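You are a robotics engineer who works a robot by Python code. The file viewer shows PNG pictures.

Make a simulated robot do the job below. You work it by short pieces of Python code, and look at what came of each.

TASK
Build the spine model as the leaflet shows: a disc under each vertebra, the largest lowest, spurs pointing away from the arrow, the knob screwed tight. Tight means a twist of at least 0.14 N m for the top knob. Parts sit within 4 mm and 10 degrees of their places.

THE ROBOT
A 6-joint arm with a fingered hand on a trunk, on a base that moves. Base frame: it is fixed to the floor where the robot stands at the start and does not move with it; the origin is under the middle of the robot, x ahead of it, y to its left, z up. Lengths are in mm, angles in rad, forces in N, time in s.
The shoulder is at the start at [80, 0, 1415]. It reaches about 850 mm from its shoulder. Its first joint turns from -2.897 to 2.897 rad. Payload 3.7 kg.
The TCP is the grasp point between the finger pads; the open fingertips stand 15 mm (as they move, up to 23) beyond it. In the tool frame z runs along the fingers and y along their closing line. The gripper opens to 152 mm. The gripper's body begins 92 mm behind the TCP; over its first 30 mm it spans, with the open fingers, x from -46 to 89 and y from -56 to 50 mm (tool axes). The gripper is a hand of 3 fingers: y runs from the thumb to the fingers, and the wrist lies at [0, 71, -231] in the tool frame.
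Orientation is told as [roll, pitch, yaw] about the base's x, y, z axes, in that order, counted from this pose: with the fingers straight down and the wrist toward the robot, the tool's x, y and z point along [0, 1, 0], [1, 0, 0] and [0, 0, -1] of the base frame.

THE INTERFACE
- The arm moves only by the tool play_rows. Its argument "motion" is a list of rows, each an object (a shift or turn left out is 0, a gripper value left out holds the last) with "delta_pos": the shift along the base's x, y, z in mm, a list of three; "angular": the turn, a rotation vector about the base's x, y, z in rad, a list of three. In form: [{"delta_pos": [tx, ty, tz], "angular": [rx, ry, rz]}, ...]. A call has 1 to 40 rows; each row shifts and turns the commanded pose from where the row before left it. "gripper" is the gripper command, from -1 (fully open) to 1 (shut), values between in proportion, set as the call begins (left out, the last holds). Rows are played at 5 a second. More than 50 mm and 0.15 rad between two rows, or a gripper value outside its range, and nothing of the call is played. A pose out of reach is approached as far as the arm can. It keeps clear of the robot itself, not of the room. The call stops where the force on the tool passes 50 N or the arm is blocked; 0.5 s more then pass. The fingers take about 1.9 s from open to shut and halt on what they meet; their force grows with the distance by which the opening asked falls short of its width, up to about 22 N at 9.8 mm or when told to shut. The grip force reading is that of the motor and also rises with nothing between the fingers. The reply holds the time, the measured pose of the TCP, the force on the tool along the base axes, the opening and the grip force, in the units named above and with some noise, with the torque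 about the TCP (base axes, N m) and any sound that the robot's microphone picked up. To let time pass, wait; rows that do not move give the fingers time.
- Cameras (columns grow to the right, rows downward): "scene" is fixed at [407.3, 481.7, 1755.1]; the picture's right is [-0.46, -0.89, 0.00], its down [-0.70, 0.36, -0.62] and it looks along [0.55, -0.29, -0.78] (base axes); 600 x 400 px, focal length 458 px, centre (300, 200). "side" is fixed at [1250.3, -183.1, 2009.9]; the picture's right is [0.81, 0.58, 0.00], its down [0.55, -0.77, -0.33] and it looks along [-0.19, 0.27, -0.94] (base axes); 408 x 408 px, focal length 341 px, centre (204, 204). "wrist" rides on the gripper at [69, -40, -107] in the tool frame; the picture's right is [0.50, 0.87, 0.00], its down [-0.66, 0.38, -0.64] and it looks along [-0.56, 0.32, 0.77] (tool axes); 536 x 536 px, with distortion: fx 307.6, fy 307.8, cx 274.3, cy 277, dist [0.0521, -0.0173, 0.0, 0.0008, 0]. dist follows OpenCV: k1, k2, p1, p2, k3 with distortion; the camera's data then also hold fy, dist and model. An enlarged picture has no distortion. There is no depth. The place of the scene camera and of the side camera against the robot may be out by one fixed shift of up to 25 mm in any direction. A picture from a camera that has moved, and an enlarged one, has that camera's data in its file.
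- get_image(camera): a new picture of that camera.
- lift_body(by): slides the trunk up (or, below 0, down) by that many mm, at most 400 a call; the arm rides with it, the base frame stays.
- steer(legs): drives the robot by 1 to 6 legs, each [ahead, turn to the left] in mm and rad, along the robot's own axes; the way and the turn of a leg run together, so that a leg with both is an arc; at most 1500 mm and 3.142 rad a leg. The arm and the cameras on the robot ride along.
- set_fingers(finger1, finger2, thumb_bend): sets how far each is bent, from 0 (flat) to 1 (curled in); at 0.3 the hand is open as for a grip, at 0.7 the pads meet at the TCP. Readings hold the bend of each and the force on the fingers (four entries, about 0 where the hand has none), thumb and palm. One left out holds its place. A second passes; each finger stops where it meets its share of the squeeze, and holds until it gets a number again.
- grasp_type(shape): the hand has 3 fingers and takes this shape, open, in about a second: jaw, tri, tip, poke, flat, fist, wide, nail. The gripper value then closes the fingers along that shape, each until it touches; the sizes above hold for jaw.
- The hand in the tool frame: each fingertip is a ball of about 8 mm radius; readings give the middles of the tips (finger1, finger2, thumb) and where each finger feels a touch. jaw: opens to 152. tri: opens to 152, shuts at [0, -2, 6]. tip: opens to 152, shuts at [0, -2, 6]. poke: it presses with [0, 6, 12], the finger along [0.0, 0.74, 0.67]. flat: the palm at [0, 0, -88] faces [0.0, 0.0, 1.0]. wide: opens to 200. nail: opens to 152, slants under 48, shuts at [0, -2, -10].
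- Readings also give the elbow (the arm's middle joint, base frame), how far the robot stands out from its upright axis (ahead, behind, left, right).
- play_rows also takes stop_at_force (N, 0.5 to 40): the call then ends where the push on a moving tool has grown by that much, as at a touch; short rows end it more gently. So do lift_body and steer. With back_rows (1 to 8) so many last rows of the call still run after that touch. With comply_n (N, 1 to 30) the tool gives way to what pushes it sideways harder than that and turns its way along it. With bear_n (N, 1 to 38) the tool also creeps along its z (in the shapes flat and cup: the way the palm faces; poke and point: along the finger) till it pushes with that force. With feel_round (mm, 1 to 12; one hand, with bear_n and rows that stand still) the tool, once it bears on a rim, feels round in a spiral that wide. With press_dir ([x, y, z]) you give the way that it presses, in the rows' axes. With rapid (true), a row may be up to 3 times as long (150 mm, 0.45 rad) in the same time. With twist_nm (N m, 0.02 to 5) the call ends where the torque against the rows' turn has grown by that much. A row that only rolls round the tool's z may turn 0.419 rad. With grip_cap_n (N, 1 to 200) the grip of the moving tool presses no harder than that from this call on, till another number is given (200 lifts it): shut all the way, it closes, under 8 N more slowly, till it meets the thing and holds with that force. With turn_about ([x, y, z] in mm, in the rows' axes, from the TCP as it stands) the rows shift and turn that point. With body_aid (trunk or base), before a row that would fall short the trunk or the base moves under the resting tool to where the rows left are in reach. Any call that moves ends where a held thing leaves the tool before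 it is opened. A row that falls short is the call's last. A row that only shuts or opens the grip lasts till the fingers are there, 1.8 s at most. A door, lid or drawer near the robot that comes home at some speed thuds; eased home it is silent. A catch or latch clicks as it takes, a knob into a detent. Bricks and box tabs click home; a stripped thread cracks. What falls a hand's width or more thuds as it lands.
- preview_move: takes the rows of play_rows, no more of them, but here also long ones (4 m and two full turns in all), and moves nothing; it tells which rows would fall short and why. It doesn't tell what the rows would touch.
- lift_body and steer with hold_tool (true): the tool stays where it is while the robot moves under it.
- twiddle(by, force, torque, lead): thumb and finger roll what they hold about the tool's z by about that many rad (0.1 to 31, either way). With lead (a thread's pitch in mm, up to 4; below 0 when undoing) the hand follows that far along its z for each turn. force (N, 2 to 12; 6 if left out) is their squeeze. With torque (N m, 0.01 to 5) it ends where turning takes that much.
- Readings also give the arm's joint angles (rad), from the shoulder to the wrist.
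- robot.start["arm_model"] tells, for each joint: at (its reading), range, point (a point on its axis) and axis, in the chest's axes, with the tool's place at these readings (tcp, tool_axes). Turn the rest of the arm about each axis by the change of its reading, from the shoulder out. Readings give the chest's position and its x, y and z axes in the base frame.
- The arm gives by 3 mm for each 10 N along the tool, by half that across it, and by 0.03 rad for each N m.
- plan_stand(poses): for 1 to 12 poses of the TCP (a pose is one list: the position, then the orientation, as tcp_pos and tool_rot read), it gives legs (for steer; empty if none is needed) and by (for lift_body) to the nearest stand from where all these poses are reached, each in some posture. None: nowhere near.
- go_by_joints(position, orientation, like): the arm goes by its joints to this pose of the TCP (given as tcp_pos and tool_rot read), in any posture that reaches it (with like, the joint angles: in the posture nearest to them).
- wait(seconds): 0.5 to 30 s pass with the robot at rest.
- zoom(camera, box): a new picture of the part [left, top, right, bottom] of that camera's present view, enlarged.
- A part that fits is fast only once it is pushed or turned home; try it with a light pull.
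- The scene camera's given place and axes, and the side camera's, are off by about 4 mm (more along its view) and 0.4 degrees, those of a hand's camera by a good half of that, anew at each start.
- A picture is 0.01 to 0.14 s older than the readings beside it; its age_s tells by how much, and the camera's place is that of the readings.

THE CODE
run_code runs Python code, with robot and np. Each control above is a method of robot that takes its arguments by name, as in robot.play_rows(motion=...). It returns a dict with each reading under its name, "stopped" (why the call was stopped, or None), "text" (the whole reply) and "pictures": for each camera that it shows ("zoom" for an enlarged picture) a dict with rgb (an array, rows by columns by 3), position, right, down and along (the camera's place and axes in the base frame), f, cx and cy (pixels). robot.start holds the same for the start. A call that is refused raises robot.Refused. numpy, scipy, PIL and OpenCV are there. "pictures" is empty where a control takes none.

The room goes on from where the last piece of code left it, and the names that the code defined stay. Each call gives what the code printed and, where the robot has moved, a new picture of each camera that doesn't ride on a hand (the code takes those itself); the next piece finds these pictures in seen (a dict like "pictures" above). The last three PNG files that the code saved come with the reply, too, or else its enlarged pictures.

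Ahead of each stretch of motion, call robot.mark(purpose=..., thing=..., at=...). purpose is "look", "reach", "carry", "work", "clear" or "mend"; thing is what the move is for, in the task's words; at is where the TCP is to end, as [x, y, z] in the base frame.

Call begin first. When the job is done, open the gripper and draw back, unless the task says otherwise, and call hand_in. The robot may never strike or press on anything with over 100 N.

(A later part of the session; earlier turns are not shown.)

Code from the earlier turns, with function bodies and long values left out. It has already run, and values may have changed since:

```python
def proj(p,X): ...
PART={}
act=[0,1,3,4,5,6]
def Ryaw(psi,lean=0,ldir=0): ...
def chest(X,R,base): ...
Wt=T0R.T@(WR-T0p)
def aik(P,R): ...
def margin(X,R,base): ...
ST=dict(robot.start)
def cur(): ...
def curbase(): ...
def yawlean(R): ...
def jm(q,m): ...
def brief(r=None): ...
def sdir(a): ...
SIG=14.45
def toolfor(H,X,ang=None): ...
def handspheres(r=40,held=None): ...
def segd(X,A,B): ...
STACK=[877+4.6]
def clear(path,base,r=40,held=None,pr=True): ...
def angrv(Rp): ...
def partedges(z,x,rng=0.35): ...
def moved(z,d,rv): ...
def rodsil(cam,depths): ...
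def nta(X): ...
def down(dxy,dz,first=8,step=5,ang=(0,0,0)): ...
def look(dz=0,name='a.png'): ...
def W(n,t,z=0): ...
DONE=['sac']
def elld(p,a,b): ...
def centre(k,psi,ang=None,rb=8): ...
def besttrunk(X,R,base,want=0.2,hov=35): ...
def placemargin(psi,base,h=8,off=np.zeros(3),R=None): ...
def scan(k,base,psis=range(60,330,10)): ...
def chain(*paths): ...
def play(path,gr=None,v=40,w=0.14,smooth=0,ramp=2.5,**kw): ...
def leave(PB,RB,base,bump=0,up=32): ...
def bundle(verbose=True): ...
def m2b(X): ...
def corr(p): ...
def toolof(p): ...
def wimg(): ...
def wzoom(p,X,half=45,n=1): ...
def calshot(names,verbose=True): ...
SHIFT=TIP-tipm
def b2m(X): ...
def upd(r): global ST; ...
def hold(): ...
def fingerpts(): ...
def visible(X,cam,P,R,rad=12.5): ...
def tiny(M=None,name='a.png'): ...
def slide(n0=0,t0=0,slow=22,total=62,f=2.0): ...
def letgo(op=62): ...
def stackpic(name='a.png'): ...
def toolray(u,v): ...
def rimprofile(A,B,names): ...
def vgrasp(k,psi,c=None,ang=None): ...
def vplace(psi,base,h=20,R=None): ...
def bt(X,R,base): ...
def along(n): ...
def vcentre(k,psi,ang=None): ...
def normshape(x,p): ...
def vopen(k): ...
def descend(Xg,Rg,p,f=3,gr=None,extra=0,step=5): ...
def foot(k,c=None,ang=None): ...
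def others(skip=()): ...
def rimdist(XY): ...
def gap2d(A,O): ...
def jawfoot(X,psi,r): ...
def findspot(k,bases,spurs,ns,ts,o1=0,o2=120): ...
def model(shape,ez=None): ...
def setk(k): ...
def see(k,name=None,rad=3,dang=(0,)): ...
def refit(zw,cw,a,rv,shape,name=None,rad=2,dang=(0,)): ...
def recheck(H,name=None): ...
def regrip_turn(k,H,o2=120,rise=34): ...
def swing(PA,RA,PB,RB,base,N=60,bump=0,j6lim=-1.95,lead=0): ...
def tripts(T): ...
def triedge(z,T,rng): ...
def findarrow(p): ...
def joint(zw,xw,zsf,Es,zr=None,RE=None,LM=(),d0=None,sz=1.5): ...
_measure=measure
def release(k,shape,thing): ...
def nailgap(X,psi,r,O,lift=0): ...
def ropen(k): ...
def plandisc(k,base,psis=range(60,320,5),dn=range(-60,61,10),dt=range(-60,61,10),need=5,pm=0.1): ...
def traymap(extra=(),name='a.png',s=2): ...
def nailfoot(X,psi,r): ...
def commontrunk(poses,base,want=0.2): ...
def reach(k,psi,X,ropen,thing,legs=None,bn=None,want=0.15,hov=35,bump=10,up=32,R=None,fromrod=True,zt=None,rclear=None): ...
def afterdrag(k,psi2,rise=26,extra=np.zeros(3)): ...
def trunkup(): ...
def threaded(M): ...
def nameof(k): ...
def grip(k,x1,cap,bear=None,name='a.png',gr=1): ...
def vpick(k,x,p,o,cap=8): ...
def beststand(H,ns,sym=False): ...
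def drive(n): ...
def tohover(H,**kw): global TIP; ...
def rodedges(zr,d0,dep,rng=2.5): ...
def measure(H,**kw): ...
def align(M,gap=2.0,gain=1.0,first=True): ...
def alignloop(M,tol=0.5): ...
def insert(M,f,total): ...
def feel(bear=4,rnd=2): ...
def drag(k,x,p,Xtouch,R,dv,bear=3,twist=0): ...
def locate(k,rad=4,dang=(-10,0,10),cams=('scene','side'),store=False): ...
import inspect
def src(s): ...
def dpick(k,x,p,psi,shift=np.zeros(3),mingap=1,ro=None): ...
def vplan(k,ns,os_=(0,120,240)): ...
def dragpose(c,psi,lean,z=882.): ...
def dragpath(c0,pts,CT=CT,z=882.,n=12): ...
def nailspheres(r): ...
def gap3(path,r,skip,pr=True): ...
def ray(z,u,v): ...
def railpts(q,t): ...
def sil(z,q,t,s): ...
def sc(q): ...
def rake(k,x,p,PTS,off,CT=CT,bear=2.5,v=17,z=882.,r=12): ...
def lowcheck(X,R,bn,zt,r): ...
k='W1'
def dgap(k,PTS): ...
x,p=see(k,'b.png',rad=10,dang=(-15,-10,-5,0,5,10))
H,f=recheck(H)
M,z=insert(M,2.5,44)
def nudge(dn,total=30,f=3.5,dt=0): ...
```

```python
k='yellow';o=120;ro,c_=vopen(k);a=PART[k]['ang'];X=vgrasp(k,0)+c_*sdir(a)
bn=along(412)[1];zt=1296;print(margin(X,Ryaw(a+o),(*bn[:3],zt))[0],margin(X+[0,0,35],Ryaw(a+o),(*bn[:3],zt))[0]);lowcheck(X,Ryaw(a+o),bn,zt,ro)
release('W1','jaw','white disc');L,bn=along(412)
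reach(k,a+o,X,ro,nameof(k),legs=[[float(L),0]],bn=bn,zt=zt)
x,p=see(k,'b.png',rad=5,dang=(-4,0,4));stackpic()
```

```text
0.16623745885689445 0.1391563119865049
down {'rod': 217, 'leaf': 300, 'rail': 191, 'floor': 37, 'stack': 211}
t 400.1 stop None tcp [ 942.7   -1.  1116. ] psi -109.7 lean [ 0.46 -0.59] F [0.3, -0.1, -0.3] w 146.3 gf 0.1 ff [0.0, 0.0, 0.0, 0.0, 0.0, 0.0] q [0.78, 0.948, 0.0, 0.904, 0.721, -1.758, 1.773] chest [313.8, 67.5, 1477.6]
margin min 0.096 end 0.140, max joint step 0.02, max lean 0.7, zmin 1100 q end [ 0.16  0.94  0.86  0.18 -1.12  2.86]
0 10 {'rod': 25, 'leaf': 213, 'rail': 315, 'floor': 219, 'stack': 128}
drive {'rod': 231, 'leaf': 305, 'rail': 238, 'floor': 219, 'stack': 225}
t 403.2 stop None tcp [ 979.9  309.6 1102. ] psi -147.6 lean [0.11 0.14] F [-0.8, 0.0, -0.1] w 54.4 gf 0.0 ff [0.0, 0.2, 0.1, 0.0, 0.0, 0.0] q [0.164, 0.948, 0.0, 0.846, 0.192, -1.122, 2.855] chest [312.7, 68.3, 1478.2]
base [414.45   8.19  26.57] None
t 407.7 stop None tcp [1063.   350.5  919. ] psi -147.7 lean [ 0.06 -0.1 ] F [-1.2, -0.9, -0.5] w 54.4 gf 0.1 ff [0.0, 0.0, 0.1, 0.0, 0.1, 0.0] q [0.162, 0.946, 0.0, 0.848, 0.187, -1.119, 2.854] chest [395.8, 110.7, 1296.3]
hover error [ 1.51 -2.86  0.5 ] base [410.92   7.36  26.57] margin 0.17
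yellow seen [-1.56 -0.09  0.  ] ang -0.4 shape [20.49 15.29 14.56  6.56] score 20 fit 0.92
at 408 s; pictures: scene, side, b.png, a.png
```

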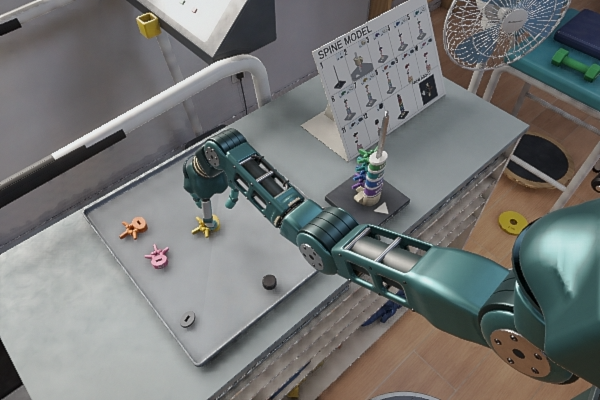

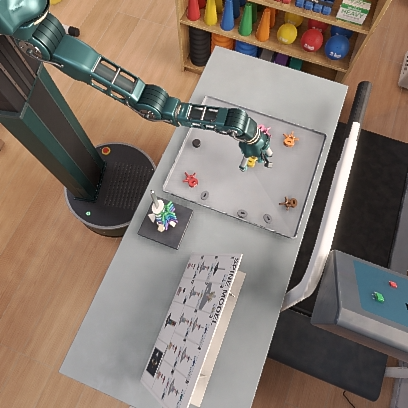

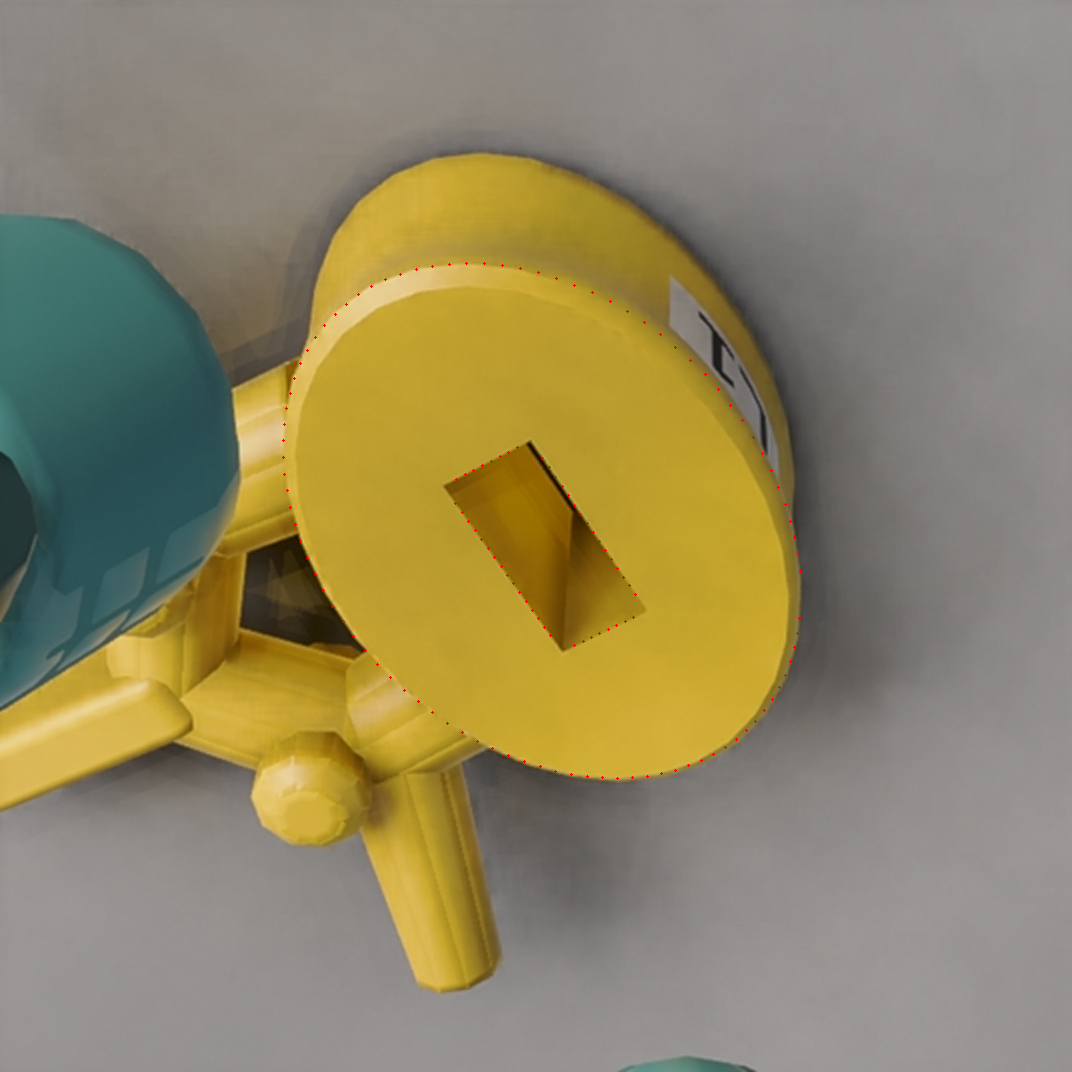

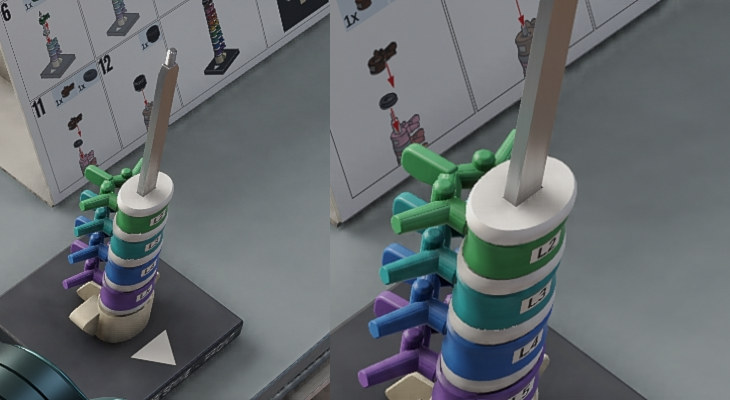

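```python
H=vpick(k,x,p,o);trunkup();H,f=recheck(H);hold();assert f>0.7
tohover(H);M=measure(H);tiny(M)
```

```text
margin 0.160
t 409.8 stop None tcp [1060.1  352.5  883.9] psi -148.0 lean [ 0.03 -0.05] F [-0.2, -0.8, 0.5] w 54.4 gf 0.0 ff [0.0, 0.0, 0.0, 0.0, 0.1, 0.1] q [0.154, 0.934, 0.0, 0.737, 0.188, -0.997, 2.847] chest [396.0, 110.8, 1296.3]
yellow seen [ 0.04 -0.24  0.  ] ang 0.1 shape [20.59 15.25 14.69  6.56] score 19 fit 0.94
hand from part [-7.8  0.2 17.2]
t 411.5 stop None tcp [1059.8  352.4  883.8] psi -148.0 lean [ 0.03 -0.05] F [-0.2, 0.1, -0.2] w 32.7 gf 7.3 ff [4.2, 5.5, 0.0, 0.1, 4.8, 0.0] q [0.154, 0.932, 0.0, 0.74, 0.188, -0.997, 2.847] chest [395.9, 110.8, 1296.3]
   w 32.7 ff [4.2, 5.5, 0.0, 0.1, 4.8, 0.0] tips [[17.5, 10.2, 4.9], [-20.9, 12.0, 6.5], [0.6, -24.6, 5.8]] touch [[12.2, 8.2, 4.9], [-15.6, 10.0, 5.9], [0.6, -19.3, 5.7]]
moved [-1.11 -6.19  0.76] turned 0.8 tilt [-0.91  0.24] fit 0.90 0.021 in hand [-1.56 -0.33  0.07]
slip [-0.12  0.13  0.25] [-0.57 -0.25  0.01] fit 0.93 0.019
   w 32.7 ff [6.2, 6.6, 0.0, 0.0, 6.5, 0.1] tips [[17.6, 9.4, 4.6], [-20.9, 12.0, 6.5], [0.6, -24.6, 5.8]] touch [[12.5, 7.0, 6.0], [-15.2, 9.6, 6.2], [1.5, -19.1, 6.2]]
place psi 134 margin 0.18
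margin min 0.057 end 0.129, max joint step 0.26, max lean 58.0, zmin 1063 q end [ 0.69  0.71  1.82 -0.39 -1.88 -2.8 ]
0.5 10 {'rod': 9, 'leaf': 153, 'rail': 222, 'floor': 161, 'stack': 131} 22
t 425.1 stop None tcp [ 940.2   -1.9 1188.3] psi 133.5 lean [-0.88 -1.15] F [-0.7, 0.6, 0.1] w 32.7 gf 7.8 ff [6.4, 6.4, 0.0, 0.1, 6.1, 0.0] q [0.684, 0.677, 0.0, 1.799, -0.386, -1.826, -2.775] chest [397.0, 110.2, 1476.9]
err [0.81 0.82 0.32]
fit 0.96 0.017 slip [-0.    0.34  0.56] rodpts 48 marks ['D1', 'pink', 'brown']
wrist bottom [ 0.12 -0.44  6.08] yaw err 0.2 tilt [ 0.64 -0.58] | cam [-0.12 -2.55 -1.53] rms 0.93 sd [0.17 0.45 1.  ]
   arrow [-1.65  1.66]
at 425 s; pictures: scene, side, a.png
```

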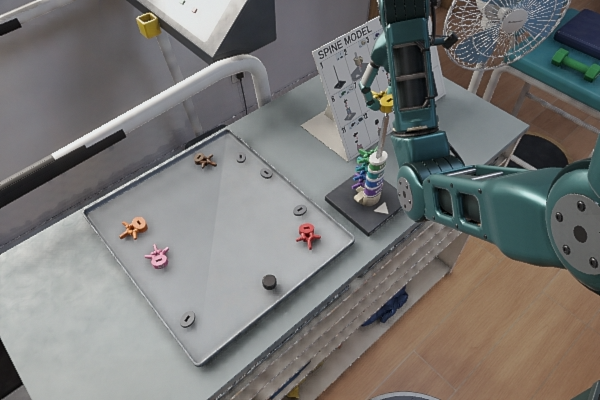

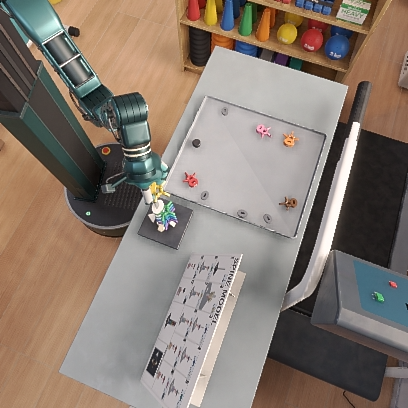

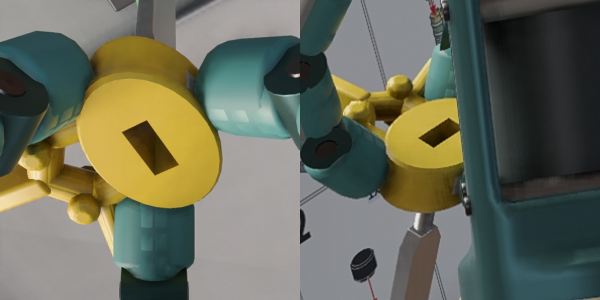

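```python
s_=inspect.getsource(_measure).replace('def measure(','def _measure(').replace('>47','>FR[0]');SRC_measure=s_;exec(s_,globals());FR=[47]
P,R=cur();el=np.array(ST['elbow']);wr=P+R@Wt;zsf=M['zs']
for dt in(-20,-12,-6,0,8,20):
    Pw=M['v'][:3]+W(0,dt);dd=zsf['position']-Pw;dd/=np.linalg.norm(dd)
    print(dt,proj(zsf,Pw)-[150,50],min(np.linalg.norm(np.cross(el+(wr-el)*s-SHIFT-Pw,dd)) for s in np.linspace(0,1,8)))
```

```text
-20 [183.53 111.23] 28.137600435526462
-12 [167.04 122.15] 32.68227823547565
-6 [154.59 130.4 ] 36.131938899466874
0 [142.07 138.69] 39.615118859406174
8 [125.26 149.82] 44.309774892644846
20 [ 99.82 166.67] 51.45676999709371
at 425 s; pictures: none, as the robot has not moved
```

```python
FR[0]=36.5;M=measure(M['H']);assert abs(M['bot'][0])<1.2 and 5<M['bot'][2]<10
M,z=insert(M,5,76)
```

```text
fit 0.97 0.018 slip [ 0.03 -0.02 -0.05] rodpts 48 marks ['D1', 'pink', 'brown']
wrist bottom [ 0.09 -0.47  6.09] yaw err 0.2 tilt [ 0.63 -0.56] | cam [-0.13 -2.57 -1.54] rms 0.92 sd [0.17 0.45 1.01]
both (74) bottom [0.42 0.06 8.47] yaw err 0.1 tilt [ 0.37 -0.45] | cam [ 0.5  -1.58  1.13] rms 0.73 sd [0.09 0.11 0.12]
   arrow [-1.65  1.66]
fit 0.94 0.016 slip [ 0.12 -0.07 -0.17] rodpts 48 marks ['D1', 'pink', 'brown']
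wrist bottom [-0.1  -1.22  0.4 ] yaw err 0.0 tilt [ 0.53 -0.44] | cam [-0.53 -2.86 -0.93] rms 0.96 sd [0.17 0.42 0.95]
both (79) bottom [ 0.15 -0.84  2.45] yaw err -0.0 tilt [ 0.31 -0.36] | cam [-0.03 -2.08  1.34] rms 0.75 sd [0.09 0.11 0.11]
   arrow [-1.45  2.07]
t 431.3 stop None tcp [ 940.4   -2.3 1105.2] psi 133.5 lean [-0.88 -1.15] F [2.8, -0.3, -1.2] w 33.3 gf 8.3 ff [6.0, 6.5, 0.0, 0.0, 6.3, 0.0] q [0.682, 0.525, 0.0, 1.712, -0.375, -1.604, -2.684] chest [397.5, 110.2, 1476.9]
went down 77.3
   w 33.3 ff [6.0, 6.5, 0.0, 0.0, 6.3, 0.0] tips [[17.6, 9.4, 4.6], [-20.9, 12.0, 6.5], [0.6, -24.6, 5.8]] touch [[11.6, 7.6, 6.6], [-15.6, 10.8, 6.9], [1.4, -18.3, 5.4]]
underside now 74.9 below the tip
at 431 s; pictures: scene, side, a.png
```

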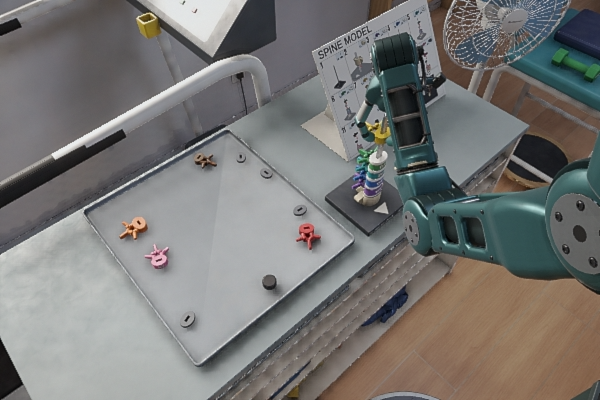

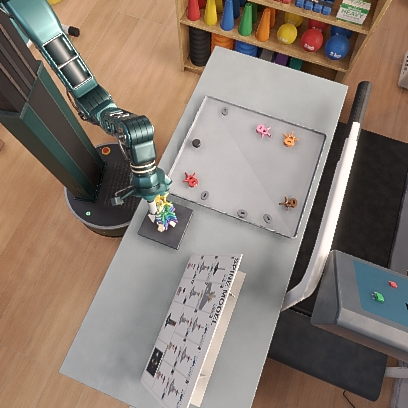

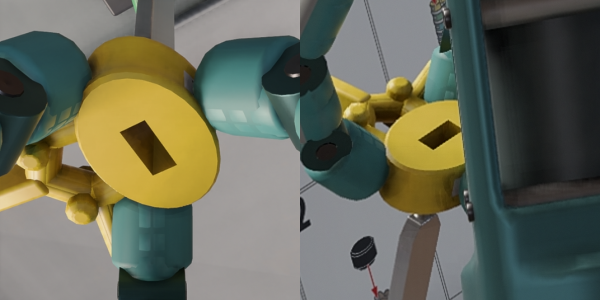

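```python
DONE.append('yellow')
ns=(330,370,411,450,490,530)
for k_ in('D1','D2','D3','D4'):
    locate(k_);O=others([k_]);c=m2b(PART[k_]['c']);a=PART[k_]['ang']
    for ps in np.arange(60,330,2.5):
        off,rg=centre(k_,ps);X=np.r_[(c+off)[:2],864];g=nailgap(X,ps,rg+3.5,O)
        if g>0:
            print(k_,ps,'rg %.1f gap %.1f'%(rg,g),'pick',['%.2f@%d'%bt(X,Ryaw(ps),along(n)[1]) for n in ns])
            for o_ in(0,180):
                pp=(ps-a+SIG+o_)%360;ms=[round(float(placemargin(pp,along(n)[1],h=-14)[0]),2) for n in ns]
                if max(ms)>0.03:print('      place %.0f'%pp,ms)
DONE.pop();tiny()
```

```text
D1 scene moved [ 0.08 -0.06] turned 0.4 score 26
D1 side moved [-0.06 -0.02] turned -0.5 score 18
D1 97.5 rg 23.5 gap 0.4 pick ['-0.40@1156', '-0.04@1176', '-0.01@1316', '0.00@1376', '0.07@1436', '0.09@1476']
      place 257 [0.05, -0.07, -0.18, -0.26, -0.34, -0.42]
D1 100.0 rg 23.5 gap 2.4 pick ['-0.37@1156', '-0.04@1196', '0.01@1316', '0.01@1376', '0.08@1436', '0.10@1476']
      place 79 [0.04, -0.04, -0.09, -0.13, -0.15, -0.17]
D1 102.5 rg 23.5 gap 4.4 pick ['-0.35@1156', '-0.02@1196', '0.01@1316', '0.02@1376', '0.09@1436', '0.12@1476']
      place 82 [0.06, -0.02, -0.07, -0.11, -0.13, -0.15]
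D1 105.0 rg 23.5 gap 5.9 pick ['-0.32@1156', '-0.03@1216', '0.02@1316', '0.05@1396', '0.10@1436', '0.13@1476']
      place 84 [0.08, -0.0, -0.06, -0.09, -0.12, -0.14]
D1 107.5 rg 23.5 gap 4.3 pick ['-0.30@1156', '-0.00@1216', '0.03@1316', '0.07@1396', '0.12@1436', '0.14@1476']
      place 87 [0.09, 0.02, -0.04, -0.08, -0.1, -0.12]
D1 110.0 rg 23.5 gap 2.7 pick ['-0.27@1156', '0.02@1216', '0.04@1316', '0.09@1396', '0.13@1436', '0.16@1476']
      place 89 [0.11, 0.03, -0.02, -0.06, -0.09, -0.11]
D1 112.5 rg 23.5 gap 1.2 pick ['-0.24@1156', '0.02@1216', '0.06@1316', '0.11@1396', '0.15@1436', '0.18@1476']
      place 92 [0.13, 0.05, -0.0, -0.04, -0.07, -0.1]
D1 217.5 rg 23.5 gap 0.4 pick ['-0.08@1396', '-0.05@1456', '-0.02@1476', '0.01@1476', '0.04@1476', '0.08@1476']
      place 197 [0.29, 0.27, 0.18, 0.1, 0.03, -0.04]
D1 220.0 rg 23.5 gap 2.4 pick ['-0.13@1396', '-0.13@1456', '-0.09@1476', '-0.06@1476', '-0.03@1476', '0.02@1476']
      place 199 [0.33, 0.27, 0.17, 0.1, 0.02, -0.05]
D1 222.5 rg 23.5 gap 4.4 pick ['-0.05@1396', '-0.07@1456', '-0.11@1476', '-0.13@1476', '-0.10@1476', '-0.05@1476']
      place 202 [0.36, 0.26, 0.16, 0.09, 0.01, -0.06]
D1 225.0 rg 23.5 gap 5.9 pick ['0.01@1376', '-0.01@1436', '-0.03@1476', '-0.08@1476', '-0.12@1476', '-0.12@1476']
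      place 204 [0.35, 0.25, 0.15, 0.07, -0.0, -0.07]
D1 227.5 rg 23.5 gap 4.3 pick ['0.06@1356', '0.06@1436', '0.04@1476', '-0.01@1476', '-0.05@1476', '-0.10@1476']
      place 207 [0.34, 0.24, 0.14, 0.06, -0.01, -0.08]
D1 230.0 rg 23.5 gap 2.7 pick ['0.12@1356', '0.11@1416', '0.12@1476', '0.06@1476', '0.02@1476', '-0.03@1476']
      place 209 [0.33, 0.22, 0.13, 0.05, -0.02, -0.09]
D1 232.5 rg 23.5 gap 1.2 pick ['0.16@1336', '0.16@1416', '0.16@1456', '0.13@1476', '0.08@1476', '0.03@1476']
      place 212 [0.32, 0.21, 0.12, 0.04, -0.04, -0.11]
D2 scene moved [0.09 0.03] turned 0.5 score 20
D2 side moved [-0.08 -0.04] turned -0.8 score 17
D2 165.0 rg 23.5 gap 0.8 pick ['-1.78@1156', '-1.39@1156', '-1.00@1156', '-0.63@1156', '-0.25@1156', '0.13@1156']
      place 111 [0.24, 0.17, 0.11, 0.06, 0.02, -0.01]
D2 285.0 rg 23.5 gap 0.8 pick ['-2.55@1156', '-2.18@1156', '-1.80@1156', '-1.45@1156', '-1.09@1156', '-0.74@1156']
      place 231 [0.21, 0.11, 0.01, -0.07, -0.15, -0.22]
D3 scene moved [0.09 0.02] turned 0.3 score 19
D3 side moved [-0.08 -0.05] turned -0.3 score 16
D4 scene moved [ 0.2  -0.09] turned -0.0 score 20
D4 side moved [-0.06  0.02] turned 0.9 score 17
D4 157.5 rg 23.7 gap 1.0 pick ['0.37@1236', '0.40@1336', '0.41@1396', '0.42@1456', '0.38@1476', '0.30@1476']
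D4 160.0 rg 23.7 gap 2.7 pick ['0.34@1256', '0.36@1356', '0.38@1416', '0.37@1456', '0.32@1476', '0.24@1476']
D4 162.5 rg 23.7 gap 4.5 pick ['0.31@1276', '0.32@1356', '0.32@1416', '0.32@1476', '0.26@1476', '0.18@1476']
D4 165.0 rg 23.7 gap 5.7 pick ['0.27@1296', '0.29@1376', '0.29@1436', '0.27@1476', '0.19@1476', '0.12@1476']
      place 168 [-0.13, -0.11, -0.07, -0.03, 0.0, 0.04]
D4 167.5 rg 23.7 gap 3.9 pick ['0.23@1296', '0.23@1376', '0.23@1436', '0.20@1476', '0.13@1476', '0.05@1476']
      place 170 [-0.11, -0.07, -0.04, -0.0, 0.03, 0.04]
D4 170.0 rg 23.8 gap 2.0 pick ['0.19@1316', '0.20@1396', '0.19@1456', '0.13@1476', '0.06@1476', '-0.01@1476']
      place 173 [-0.07, -0.04, -0.0, 0.03, 0.06, 0.03]
D4 172.5 rg 23.8 gap 0.2 pick ['0.15@1336', '0.13@1396', '0.12@1456', '0.06@1476', '-0.01@1476', '-0.08@1476']
      place 175 [-0.03, -0.0, 0.03, 0.06, 0.09, 0.03]
D4 277.5 rg 23.7 gap 1.0 pick ['-0.13@1156', '0.12@1216', '0.17@1316', '0.21@1376', '0.20@1416', '0.23@1456']
      place 100 [0.18, 0.11, 0.05, 0.01, -0.03, -0.05]
D4 280.0 rg 23.7 gap 2.7 pick ['-0.16@1156', '0.10@1216', '0.16@1316', '0.19@1376', '0.19@1416', '0.21@1456']
      place 103 [0.2, 0.12, 0.06, 0.02, -0.01, -0.04]
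D4 282.5 rg 23.7 gap 4.5 pick ['-0.19@1156', '0.07@1216', '0.13@1316', '0.17@1376', '0.17@1416', '0.19@1456']
      place 105 [0.21, 0.14, 0.08, 0.03, -0.0, -0.03]
D4 285.0 rg 23.7 gap 5.7 pick ['-0.22@1156', '0.05@1216', '0.11@1316', '0.15@1376', '0.15@1416', '0.17@1456']
      place 108 [0.23, 0.15, 0.09, 0.05, 0.01, -0.02]
D4 287.5 rg 23.7 gap 3.9 pick ['-0.24@1156', '0.04@1196', '0.08@1316', '0.13@1376', '0.13@1416', '0.15@1456']
      place 110 [0.24, 0.17, 0.11, 0.06, 0.02, -0.02]
D4 290.0 rg 23.8 gap 2.0 pick ['-0.27@1156', '0.03@1196', '0.06@1316', '0.11@1376', '0.12@1416', '0.14@1456']
      place 113 [0.25, 0.18, 0.12, 0.07, 0.03, -0.01]
D4 292.5 rg 23.8 gap 0.2 pick ['-0.30@1156', '0.01@1196', '0.03@1296', '0.08@1376', '0.10@1416', '0.12@1456']
      place 115 [0.27, 0.19, 0.13, 0.08, 0.04, 0.0]
at 431 s; pictures: a.png
```

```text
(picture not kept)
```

```python
k='D1';ps=230.5;off,rg=centre(k,ps);X=np.r_[(m2b(PART[k]['c'])+off)[:2],864.];zt=1446;b=curbase()
print([(z_,round(margin(X,Ryaw(ps),(*b[:3],z_))[0],3),round(margin(X+[0,0,35],Ryaw(ps),(*b[:3],z_))[0],3)) for z_ in(1476,1456,1446,1426)])
zt=1466
release('yellow','nail','yellow vertebra')
reach(k,ps,X,27.3,'dark disc',zt=1476)
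x,p=see(k,'b.png',rad=5,dang=(-4,0,4));stackpic();hold()
```

```text
[(1476, np.float64(0.152), np.float64(0.122)), (1456, np.float64(0.142), np.float64(0.102)), (1446, np.float64(0.128), np.float64(0.094)), (1426, np.float64(0.107), np.float64(0.08))]
t 432.2 stop None tcp [ 939.8   -2.1 1105.4] psi 133.5 lean [-0.88 -1.15] F [-1.1, -1.0, 0.0] w 142.5 gf 0.0 ff [0.1, 0.0, 0.1, 0.0, 0.1, 0.0] q [0.684, 0.525, 0.0, 1.714, -0.374, -1.604, -2.686] chest [397.0, 110.1, 1476.9]
margin min 0.018 end 0.124, max joint step 5.57, max lean 63.6, zmin 900 q end [-0.23  0.51  0.94  0.17 -0.77  2.88]
-1 90 {'rod': 25, 'leaf': 246, 'rail': 338, 'floor': 18, 'stack': 121}
Traceback (most recent call last):
  File "code138", line 6, in <module>
    reach(k,ps,X,27.3,'dark disc',zt=1476)
    ~~~~~^^^^^^^^^^^^^^^^^^^^^^^^^^^^^^^^^
  File "code83", line 21, in reach
    assert m>0.0 and cl['rod']>8 and cl['stack']>8 and cl['leaf']>30 and cl['floor']>min(20,hov-16)
           ^^^^^^^^^^^^^^^^^^^^^^^^^^^^^^^^^^^^^^^^^^^^^^^^^^^^^^^^^^^^^^^^^^^^^^^^^^^^^^^^^^^^^^^^
AssertionError
at 432 s; pictures: scene, side
```

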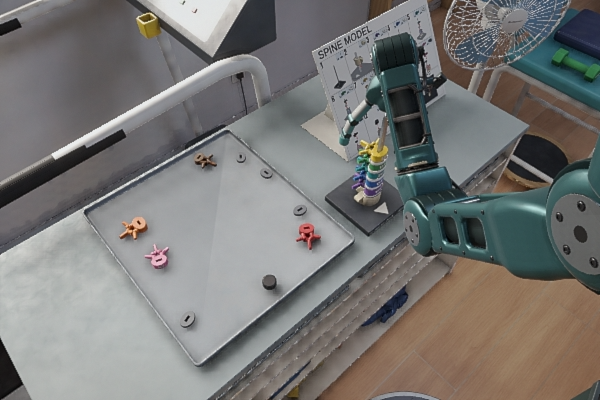

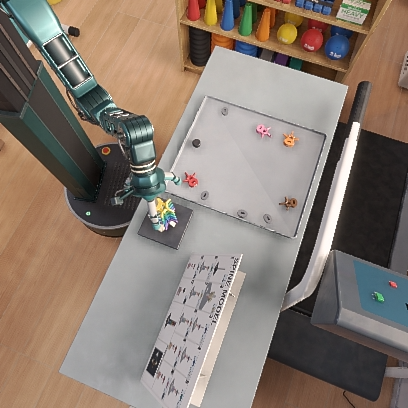

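```python
def check(path,base,pr=True):
    Q=[];M=[]
    for P,R in path:
        q,m=aik(*chest(P,R,base));Q.append(q);M.append(jm(q,m))
    Q=np.array(Q);lean=[np.degrees(np.linalg.norm(yawlean(R)[1])) for _,R in path];st=np.abs(np.diff(Q,axis=0)).max()
    if pr:print('margin min %.3f end %.3f, max joint step %.2f, max lean %.1f, zmin %.0f'%(min(M),M[-1],st,max(lean),min(p[2] for p,_ in path)),'q end',Q[-1][act])
    return min(M) if st<0.6 else -1
reach(k,ps,X,27.3,'dark disc',zt=1476,hov=42)
x,p=see(k,'b.png',rad=5,dang=(-4,0,4));stackpic();hold()
```

```text
margin min 0.057 end 0.116, max joint step 0.20, max lean 53.4, zmin 907 q end [-0.23  0.5   0.98  0.16 -0.8   2.89]
-0.5 10 {'rod': 14, 'leaf': 213, 'rail': 303, 'floor': 25, 'stack': 116}
t 442.3 stop None tcp [861.1 491.4 907.3] psi -129.3 lean [-0.1   0.23] F [-0.6, -0.5, -0.2] w 39.1 gf 0.0 ff [0.1, 0.1, 0.0, 0.1, 0.0, 0.0] q [-0.23, 0.51, 0.0, 0.974, 0.169, -0.808, 2.876] chest [396.9, 110.3, 1476.9]
hover error [ 0.54 -0.44  1.3 ] base [411.89   6.69  26.57] margin 0.14
D1 seen [-0.91 -0.79  0.  ] ang 0.6 shape [17.27 13.07 14.63  6.59] score 24 fit 0.97
   w 39.1 ff [0.1, 0.1, 0.0, 0.1, 0.0, 0.0] tips [[23.5, 13.7, -10.3], [-24.7, 14.5, -10.2], [0.5, -28.3, -10.1]] touch None
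at 442 s; pictures: scene, side, b.png, a.png
```

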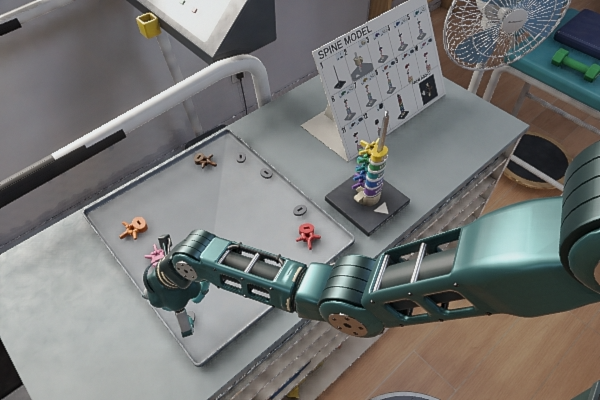

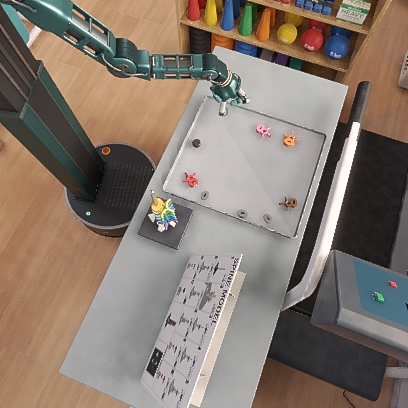

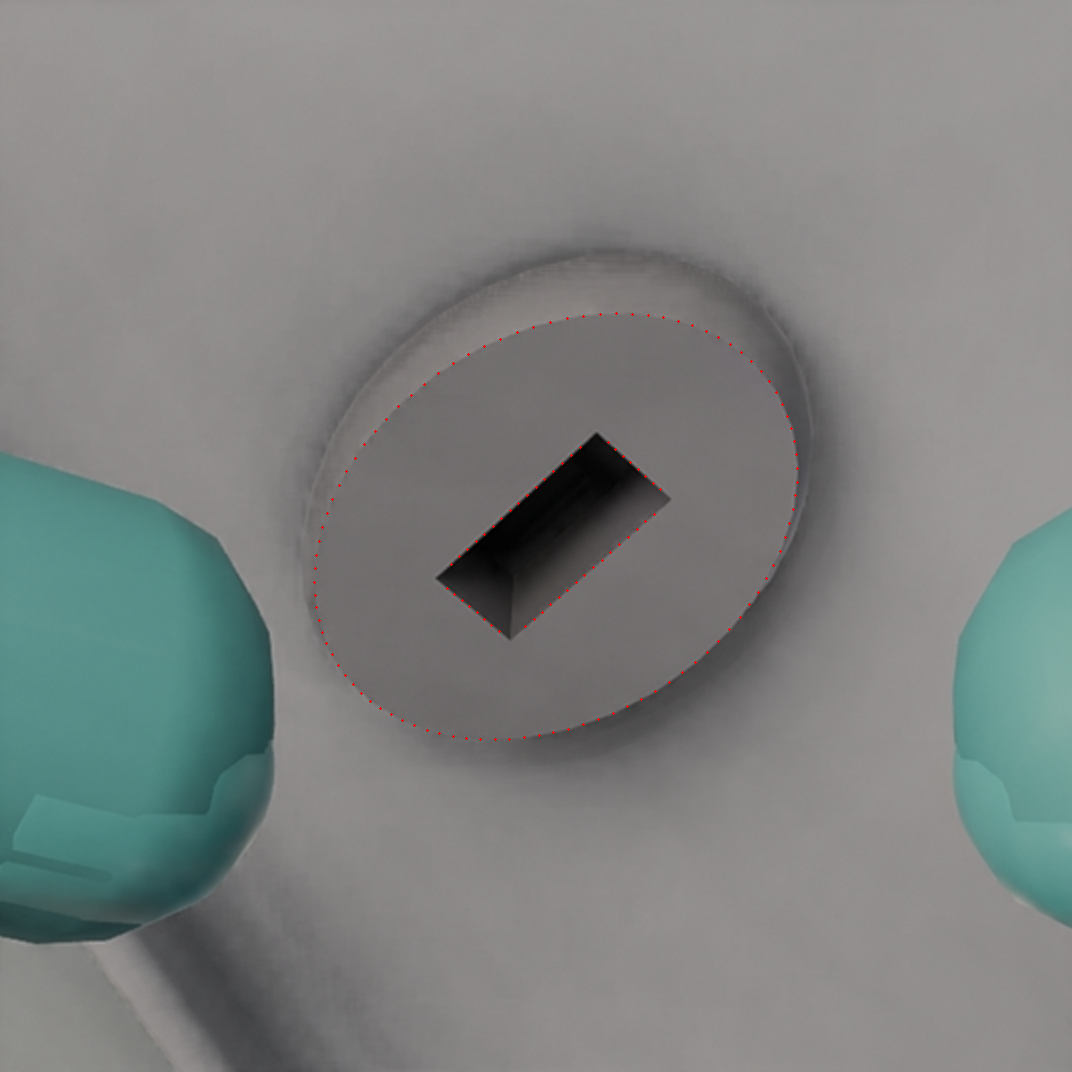

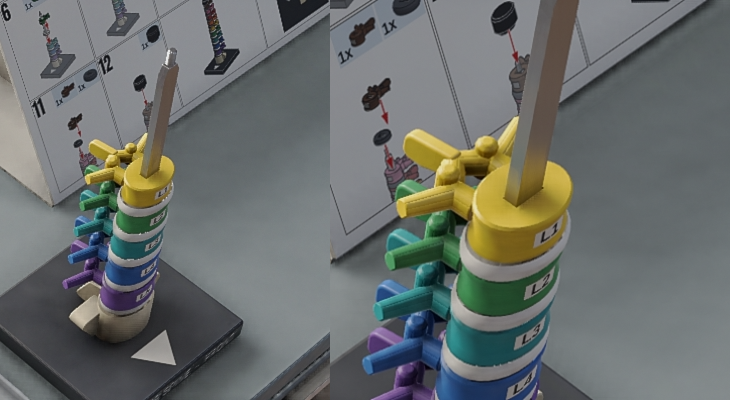

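```python
def ropen(k): return 32. if k[0]=='W' else 27.5
H=dpick(k,x,p,230);beststand(H,(380,400,412),True)
```

```text
gap 3.0 margin 0.15
t 445.1 stop stopped in row 11: the force on the tool changed by as much as was asked; the commanded pose now lies on the row's line, as far along as the tool got tcp [857.9 491.9 862.9] psi -130.3 lean [0.16 0.01] F [0.2, 0.6, 1.7] w 39.1 gf 0.1 ff [0.2, 0.7, 0.2, 0.0, 0.3, 0.0] q [-0.237, 0.576, 0.0, 0.672, 0.206, -0.565, 2.841] chest [397.0, 110.5, 1476.9]
   w 39.1 ff [0.2, 0.7, 0.2, 0.0, 0.3, 0.0] tips [[23.5, 13.7, -10.3], [-24.7, 14.5, -10.2], [0.5, -28.3, -10.1]] touch [None, [-19.3, 13.4, -2.1], [-0.2, -28.0, -2.2]]
D1 seen [1.76 1.31 0.  ] ang -0.2 shape [17.03 12.89 14.43  6.48] score 24 fit 0.99
t 446.4 stop None tcp [858.9 493.2 862.9] psi -130.3 lean [0.16 0.01] F [0.7, 0.6, 2.2] w 28.9 gf 4.9 ff [3.9, 3.7, 0.1, 0.0, 4.4, 0.1] q [-0.237, 0.583, 0.0, 0.658, 0.208, -0.557, 2.838] chest [396.8, 110.4, 1476.9]
   w 28.9 ff [3.9, 3.7, 0.1, 0.0, 4.4, 0.1] tips [[17.7, 11.2, -11.5], [-19.5, 11.0, -11.2], [-0.1, -22.9, -10.5]] touch [[14.1, 6.9, -9.5], [-15.4, 5.1, -7.9], [-0.2, -16.8, -9.3]]
moved [-1.51  1.27  2.04] turned 0.3 tilt [-0.27 -0.63] fit 0.93 0.018 in hand [-2.67 -2.38 -9.3 ]
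   w 27.9 ff [3.2, 3.5, 0.0, 0.1, 3.9, 0.1] tips [[17.5, 10.0, -11.5], [-17.6, 11.0, -9.9], [-0.1, -22.9, -10.5]] touch [[13.4, 6.0, -9.6], [-15.1, 4.1, -8.6], [-1.2, -16.0, -10.3]]
slip [-0.25  0.02  0.76] [0.2  0.15 0.28] fit 0.90 0.019
[(0.2, 380), (0.15, 400), (0.13, 412)]
at 448 s; pictures: scene, side, a.png
```

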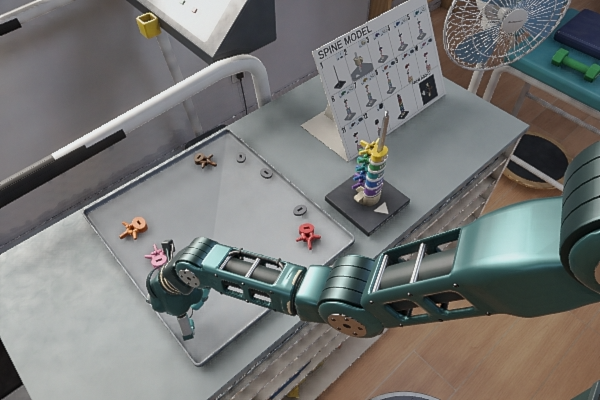

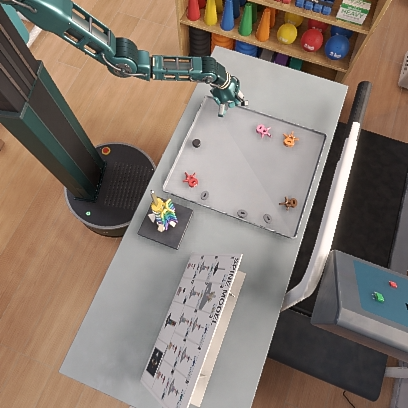

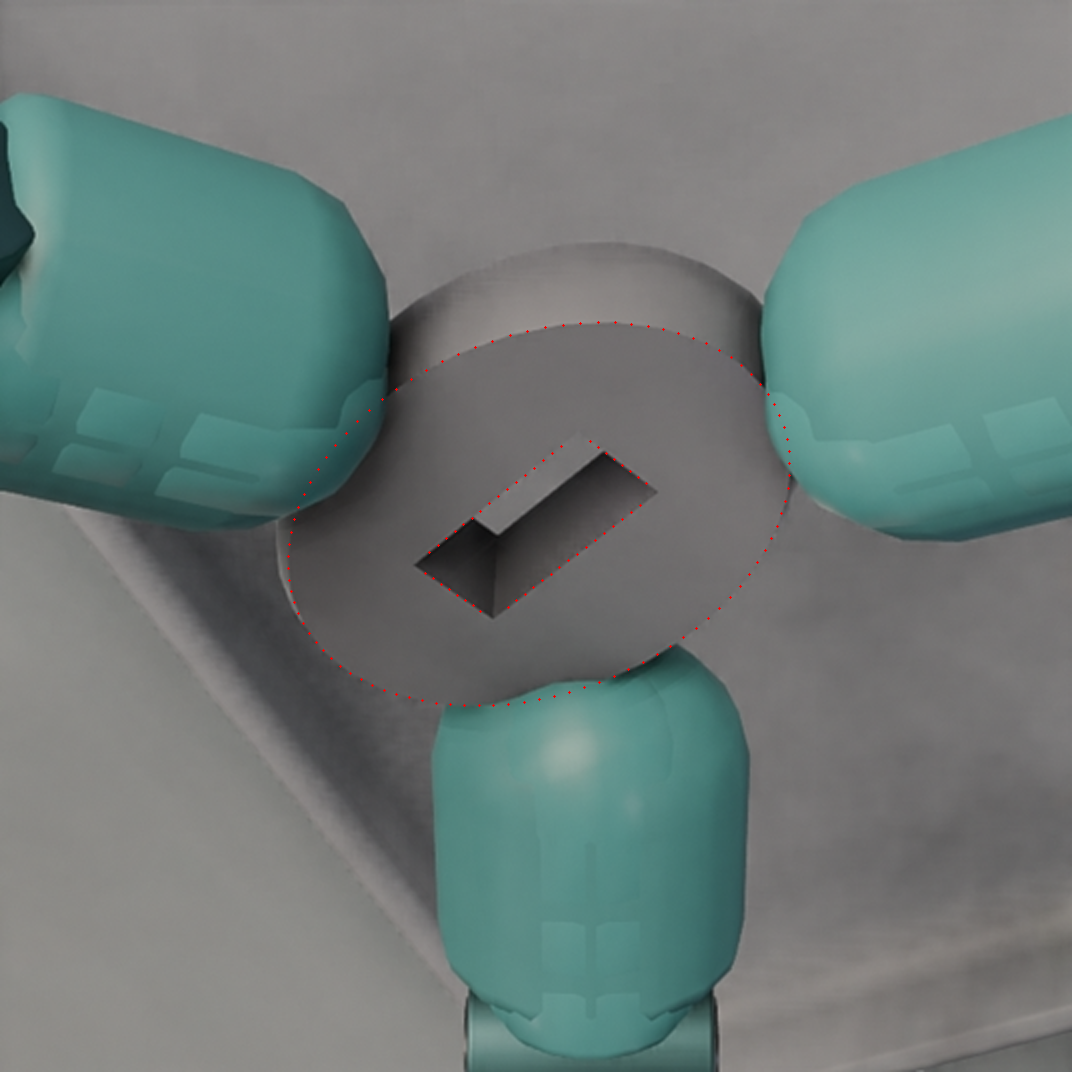

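```python
FR[0]=42;tohover(H,sym=True,top=15);M=measure(H);tiny(M)
```

```text
place psi 209 margin 0.14
margin min 0.109 end 0.109, max joint step 0.01, max lean 1.1, zmin 892 q end [ 0.89  0.72  1.68  0.58 -1.9   2.56]
0 10 {'rod': 0, 'leaf': 180, 'rail': 283, 'floor': 7, 'stack': 78} 28
t 452.6 stop None tcp [ 939.1   -4.2 1168.7] psi -151.2 lean [0.79 0.83] F [0.0, -0.5, -0.7] w 27.6 gf 5.6 ff [3.0, 3.1, 0.0, 0.0, 3.9, 0.1] q [0.89, 0.698, 0.0, 1.67, 0.574, -1.868, 2.534] chest [396.8, 110.2, 1476.9]
err [-0.85  1.08 -0.09]
fit 0.94 0.020 slip [ 0.22 -0.27 -0.19] rodpts 48 marks ['D4', 'red']
wrist bottom [ 1.28 -0.74  9.34] yaw err 0.5 tilt [-0.55  0.32] | cam [ 2.29 -2.45  0.72] rms 1.16 sd [0.47 0.31 0.74]
both (56) bottom [ 1.32 -0.78  9.35] yaw err 0.5 tilt [-0.55  0.33] | cam [ 2.36 -2.5   0.73] rms 0.89 sd [0.36 0.27 0.38]
   arrow [-1.11  0.21]
at 453 s; pictures: scene, side, a.png
```

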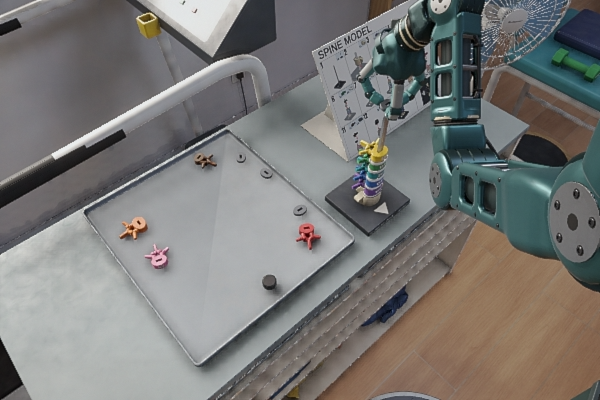

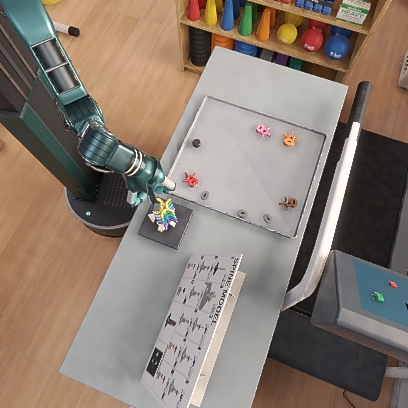

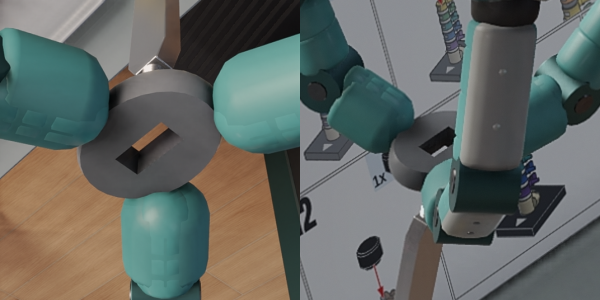

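```python
M,z=insert(M,2.5,55)
```

```text
fit 0.92 0.019 slip [ 0.08 -0.05 -0.11] rodpts 48 marks ['D4', 'red']
wrist bottom [-0.45  0.54  2.9 ] yaw err 0.7 tilt [-0.52  0.61] | cam [ 2.08 -1.91  0.8 ] rms 1.19 sd [0.45 0.3  0.73]
both (54) bottom [-0.41  0.51  2.91] yaw err 0.7 tilt [-0.51  0.63] | cam [ 2.14 -1.97  0.79] rms 0.92 sd [0.34 0.26 0.37]
   arrow [-2.14  0.2 ]
t 455.8 stop stopped in row 8: the force on the tool changed by as much as was asked; the commanded pose now lies on the row's line, as far along as the tool got tcp [ 937.3   -5.  1149.8] psi -151.3 lean [0.71 0.85] F [1.5, 0.3, -0.2] w 27.0 gf 5.1 ff [2.5, 2.8, 0.1, 0.1, 4.3, 0.1] q [0.892, 0.66, 0.0, 1.663, 0.567, -1.831, 2.506] chest [397.4, 110.1, 1476.9]
went down 12.9
   w 27.0 ff [2.5, 2.8, 0.1, 0.1, 4.3, 0.1] tips [[17.5, 10.0, -11.5], [-18.1, 9.4, -9.7], [-0.2, -23.2, -10.1]] touch [[13.1, 5.9, -9.6], [-13.8, 5.1, -8.3], [-1.3, -16.6, -9.1]]
underside now 10.0 below the tip
fit 0.92 0.019 slip [-0.24 -0.18  0.95] rodpts 48 marks ['D4', 'red']
wrist bottom [ -0.95   0.01 -10.43] yaw err 0.6 tilt [-1.82 -0.22] | cam [ 2.54 -2.27 -0.11] rms 1.23 sd [0.45 0.29 0.73]
both (53) bottom [-0.64 -0.25 -9.89] yaw err 0.6 tilt [-1.86 -0.2 ] | cam [ 2.93 -2.5   0.32] rms 0.96 sd [0.34 0.26 0.37]
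   arrow [-3.15  0.2 ]
at 456 s; pictures: scene, side, a.png
```

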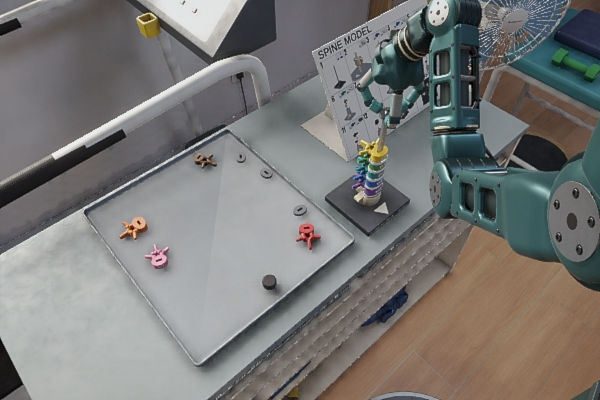

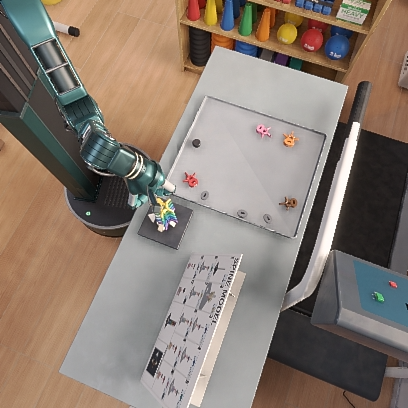

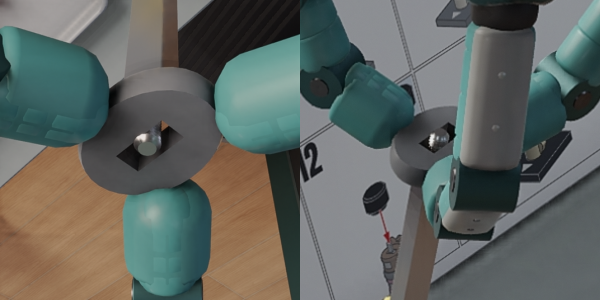

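```python
r=nudge(1.1,46,f=4)
```

```text
t 459.1 stop None tcp [ 938.    -5.6 1105.1] psi -151.3 lean [0.71 0.85] F [0.0, -0.1, 0.4] w 27.0 gf 4.6 ff [2.6, 3.4, 0.0, 0.1, 4.3, 0.0] q [0.892, 0.592, 0.0, 1.595, 0.553, -1.714, 2.433] chest [397.0, 110.1, 1476.9]
   w 27.0 ff [2.6, 3.4, 0.0, 0.1, 4.3, 0.0] tips [[18.1, 10.0, -10.0], [-18.1, 9.4, -9.7], [-0.2, -23.2, -10.1]] touch [[12.6, 6.0, -9.8], [-14.1, 5.5, -8.6], [-1.4, -16.7, -9.8]]
went down 44.7
at 459 s; pictures: scene, side
```

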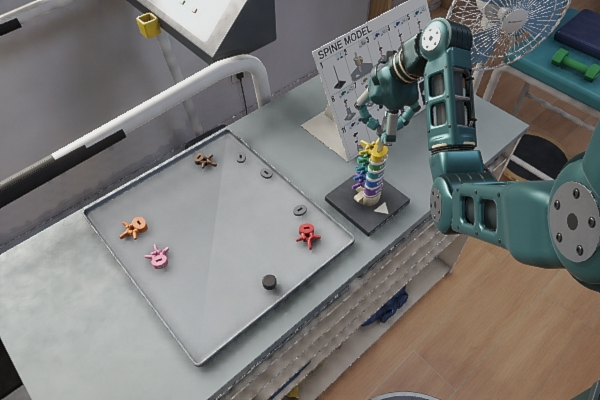

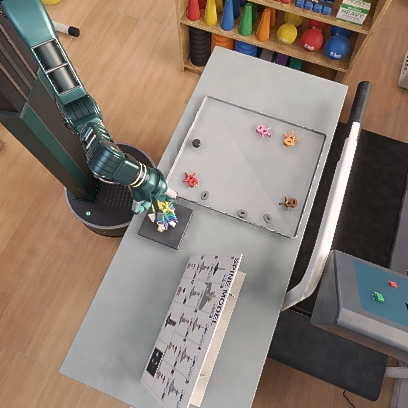

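```python
k='orange';o=120;ro,c_=vopen(k);a=PART[k]['ang'];X=vgrasp(k,0)+c_*sdir(a)
bn=along(530)[1];print([(z_,round(margin(X,Ryaw(a+o),(*bn[:3],z_))[0],3),round(margin(X+[0,0,35],Ryaw(a+o),(*bn[:3],z_))[0],3)) for z_ in(1256,1236,1216,1196)])
zt=1216;lowcheck(X,Ryaw(a+o),bn,zt,ro)
release('D1','jaw','dark disc');L,bn=along(530)
reach(k,a+o,X,ro,nameof(k),legs=[[float(L),0]],bn=bn,zt=zt)
x,p=see(k,'b.png',rad=5,dang=(-4,0,4));stackpic()
```

```text
[(1256, np.float64(0.161), np.float64(0.175)), (1236, np.float64(0.186), np.float64(0.163)), (1216, np.float64(0.172), np.float64(0.152)), (1196, np.float64(0.16), np.float64(0.143))]
down {'rod': 279, 'leaf': 401, 'rail': 72, 'floor': 37, 'stack': 252}
t 460.0 stop None tcp [ 937.9   -5.7 1105.3] psi -151.3 lean [0.71 0.85] F [0.1, 0.2, 1.0] w 143.3 gf 0.1 ff [0.0, 0.0, 0.0, 0.0, 0.0, 0.1] q [0.892, 0.592, 0.0, 1.597, 0.553, -1.716, 2.433] chest [396.9, 110.1, 1476.9]
margin min 0.081 end 0.152, max joint step 0.02, max lean 1.1, zmin 1105 q end [-0.01  1.08  0.87  0.2  -1.28  2.85]
0 10 {'rod': 23, 'leaf': 209, 'rail': 278, 'floor': 298, 'stack': 111}
drive {'rod': 326, 'leaf': 420, 'rail': 206, 'floor': 298, 'stack': 367}
t 464.2 stop None tcp [1031.2  456.8 1177.5] psi -135.8 lean [0.04 0.2 ] F [-0.3, -0.1, -0.2] w 51.2 gf 0.0 ff [0.1, 0.0, 0.0, 0.1, 0.0, 0.0] q [-0.007, 1.091, 0.0, 0.834, 0.202, -1.257, 2.847] chest [396.8, 110.4, 1476.9]
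base [528.65  31.67  26.81] None
t 469.8 stop None tcp [1137.   513.4  917.7] psi -135.7 lean [-0.24  0.08] F [0.5, 0.9, -0.4] w 51.1 gf 0.0 ff [0.0, 0.1, 0.0, 0.0, 0.0, 0.0] q [-0.009, 1.094, 0.0, 0.833, 0.197, -1.258, 2.847] chest [501.5, 162.9, 1217.0]
hover error [-1.68  4.34 -0.8 ] base [526.37  31.23  26.81] margin 0.18
orange seen [-1.29 -1.18  0.  ] ang -0.5 shape [19.4  14.6  14.58  6.56] score 20 fit 0.88
at 470 s; pictures: scene, side, b.png, a.png
```

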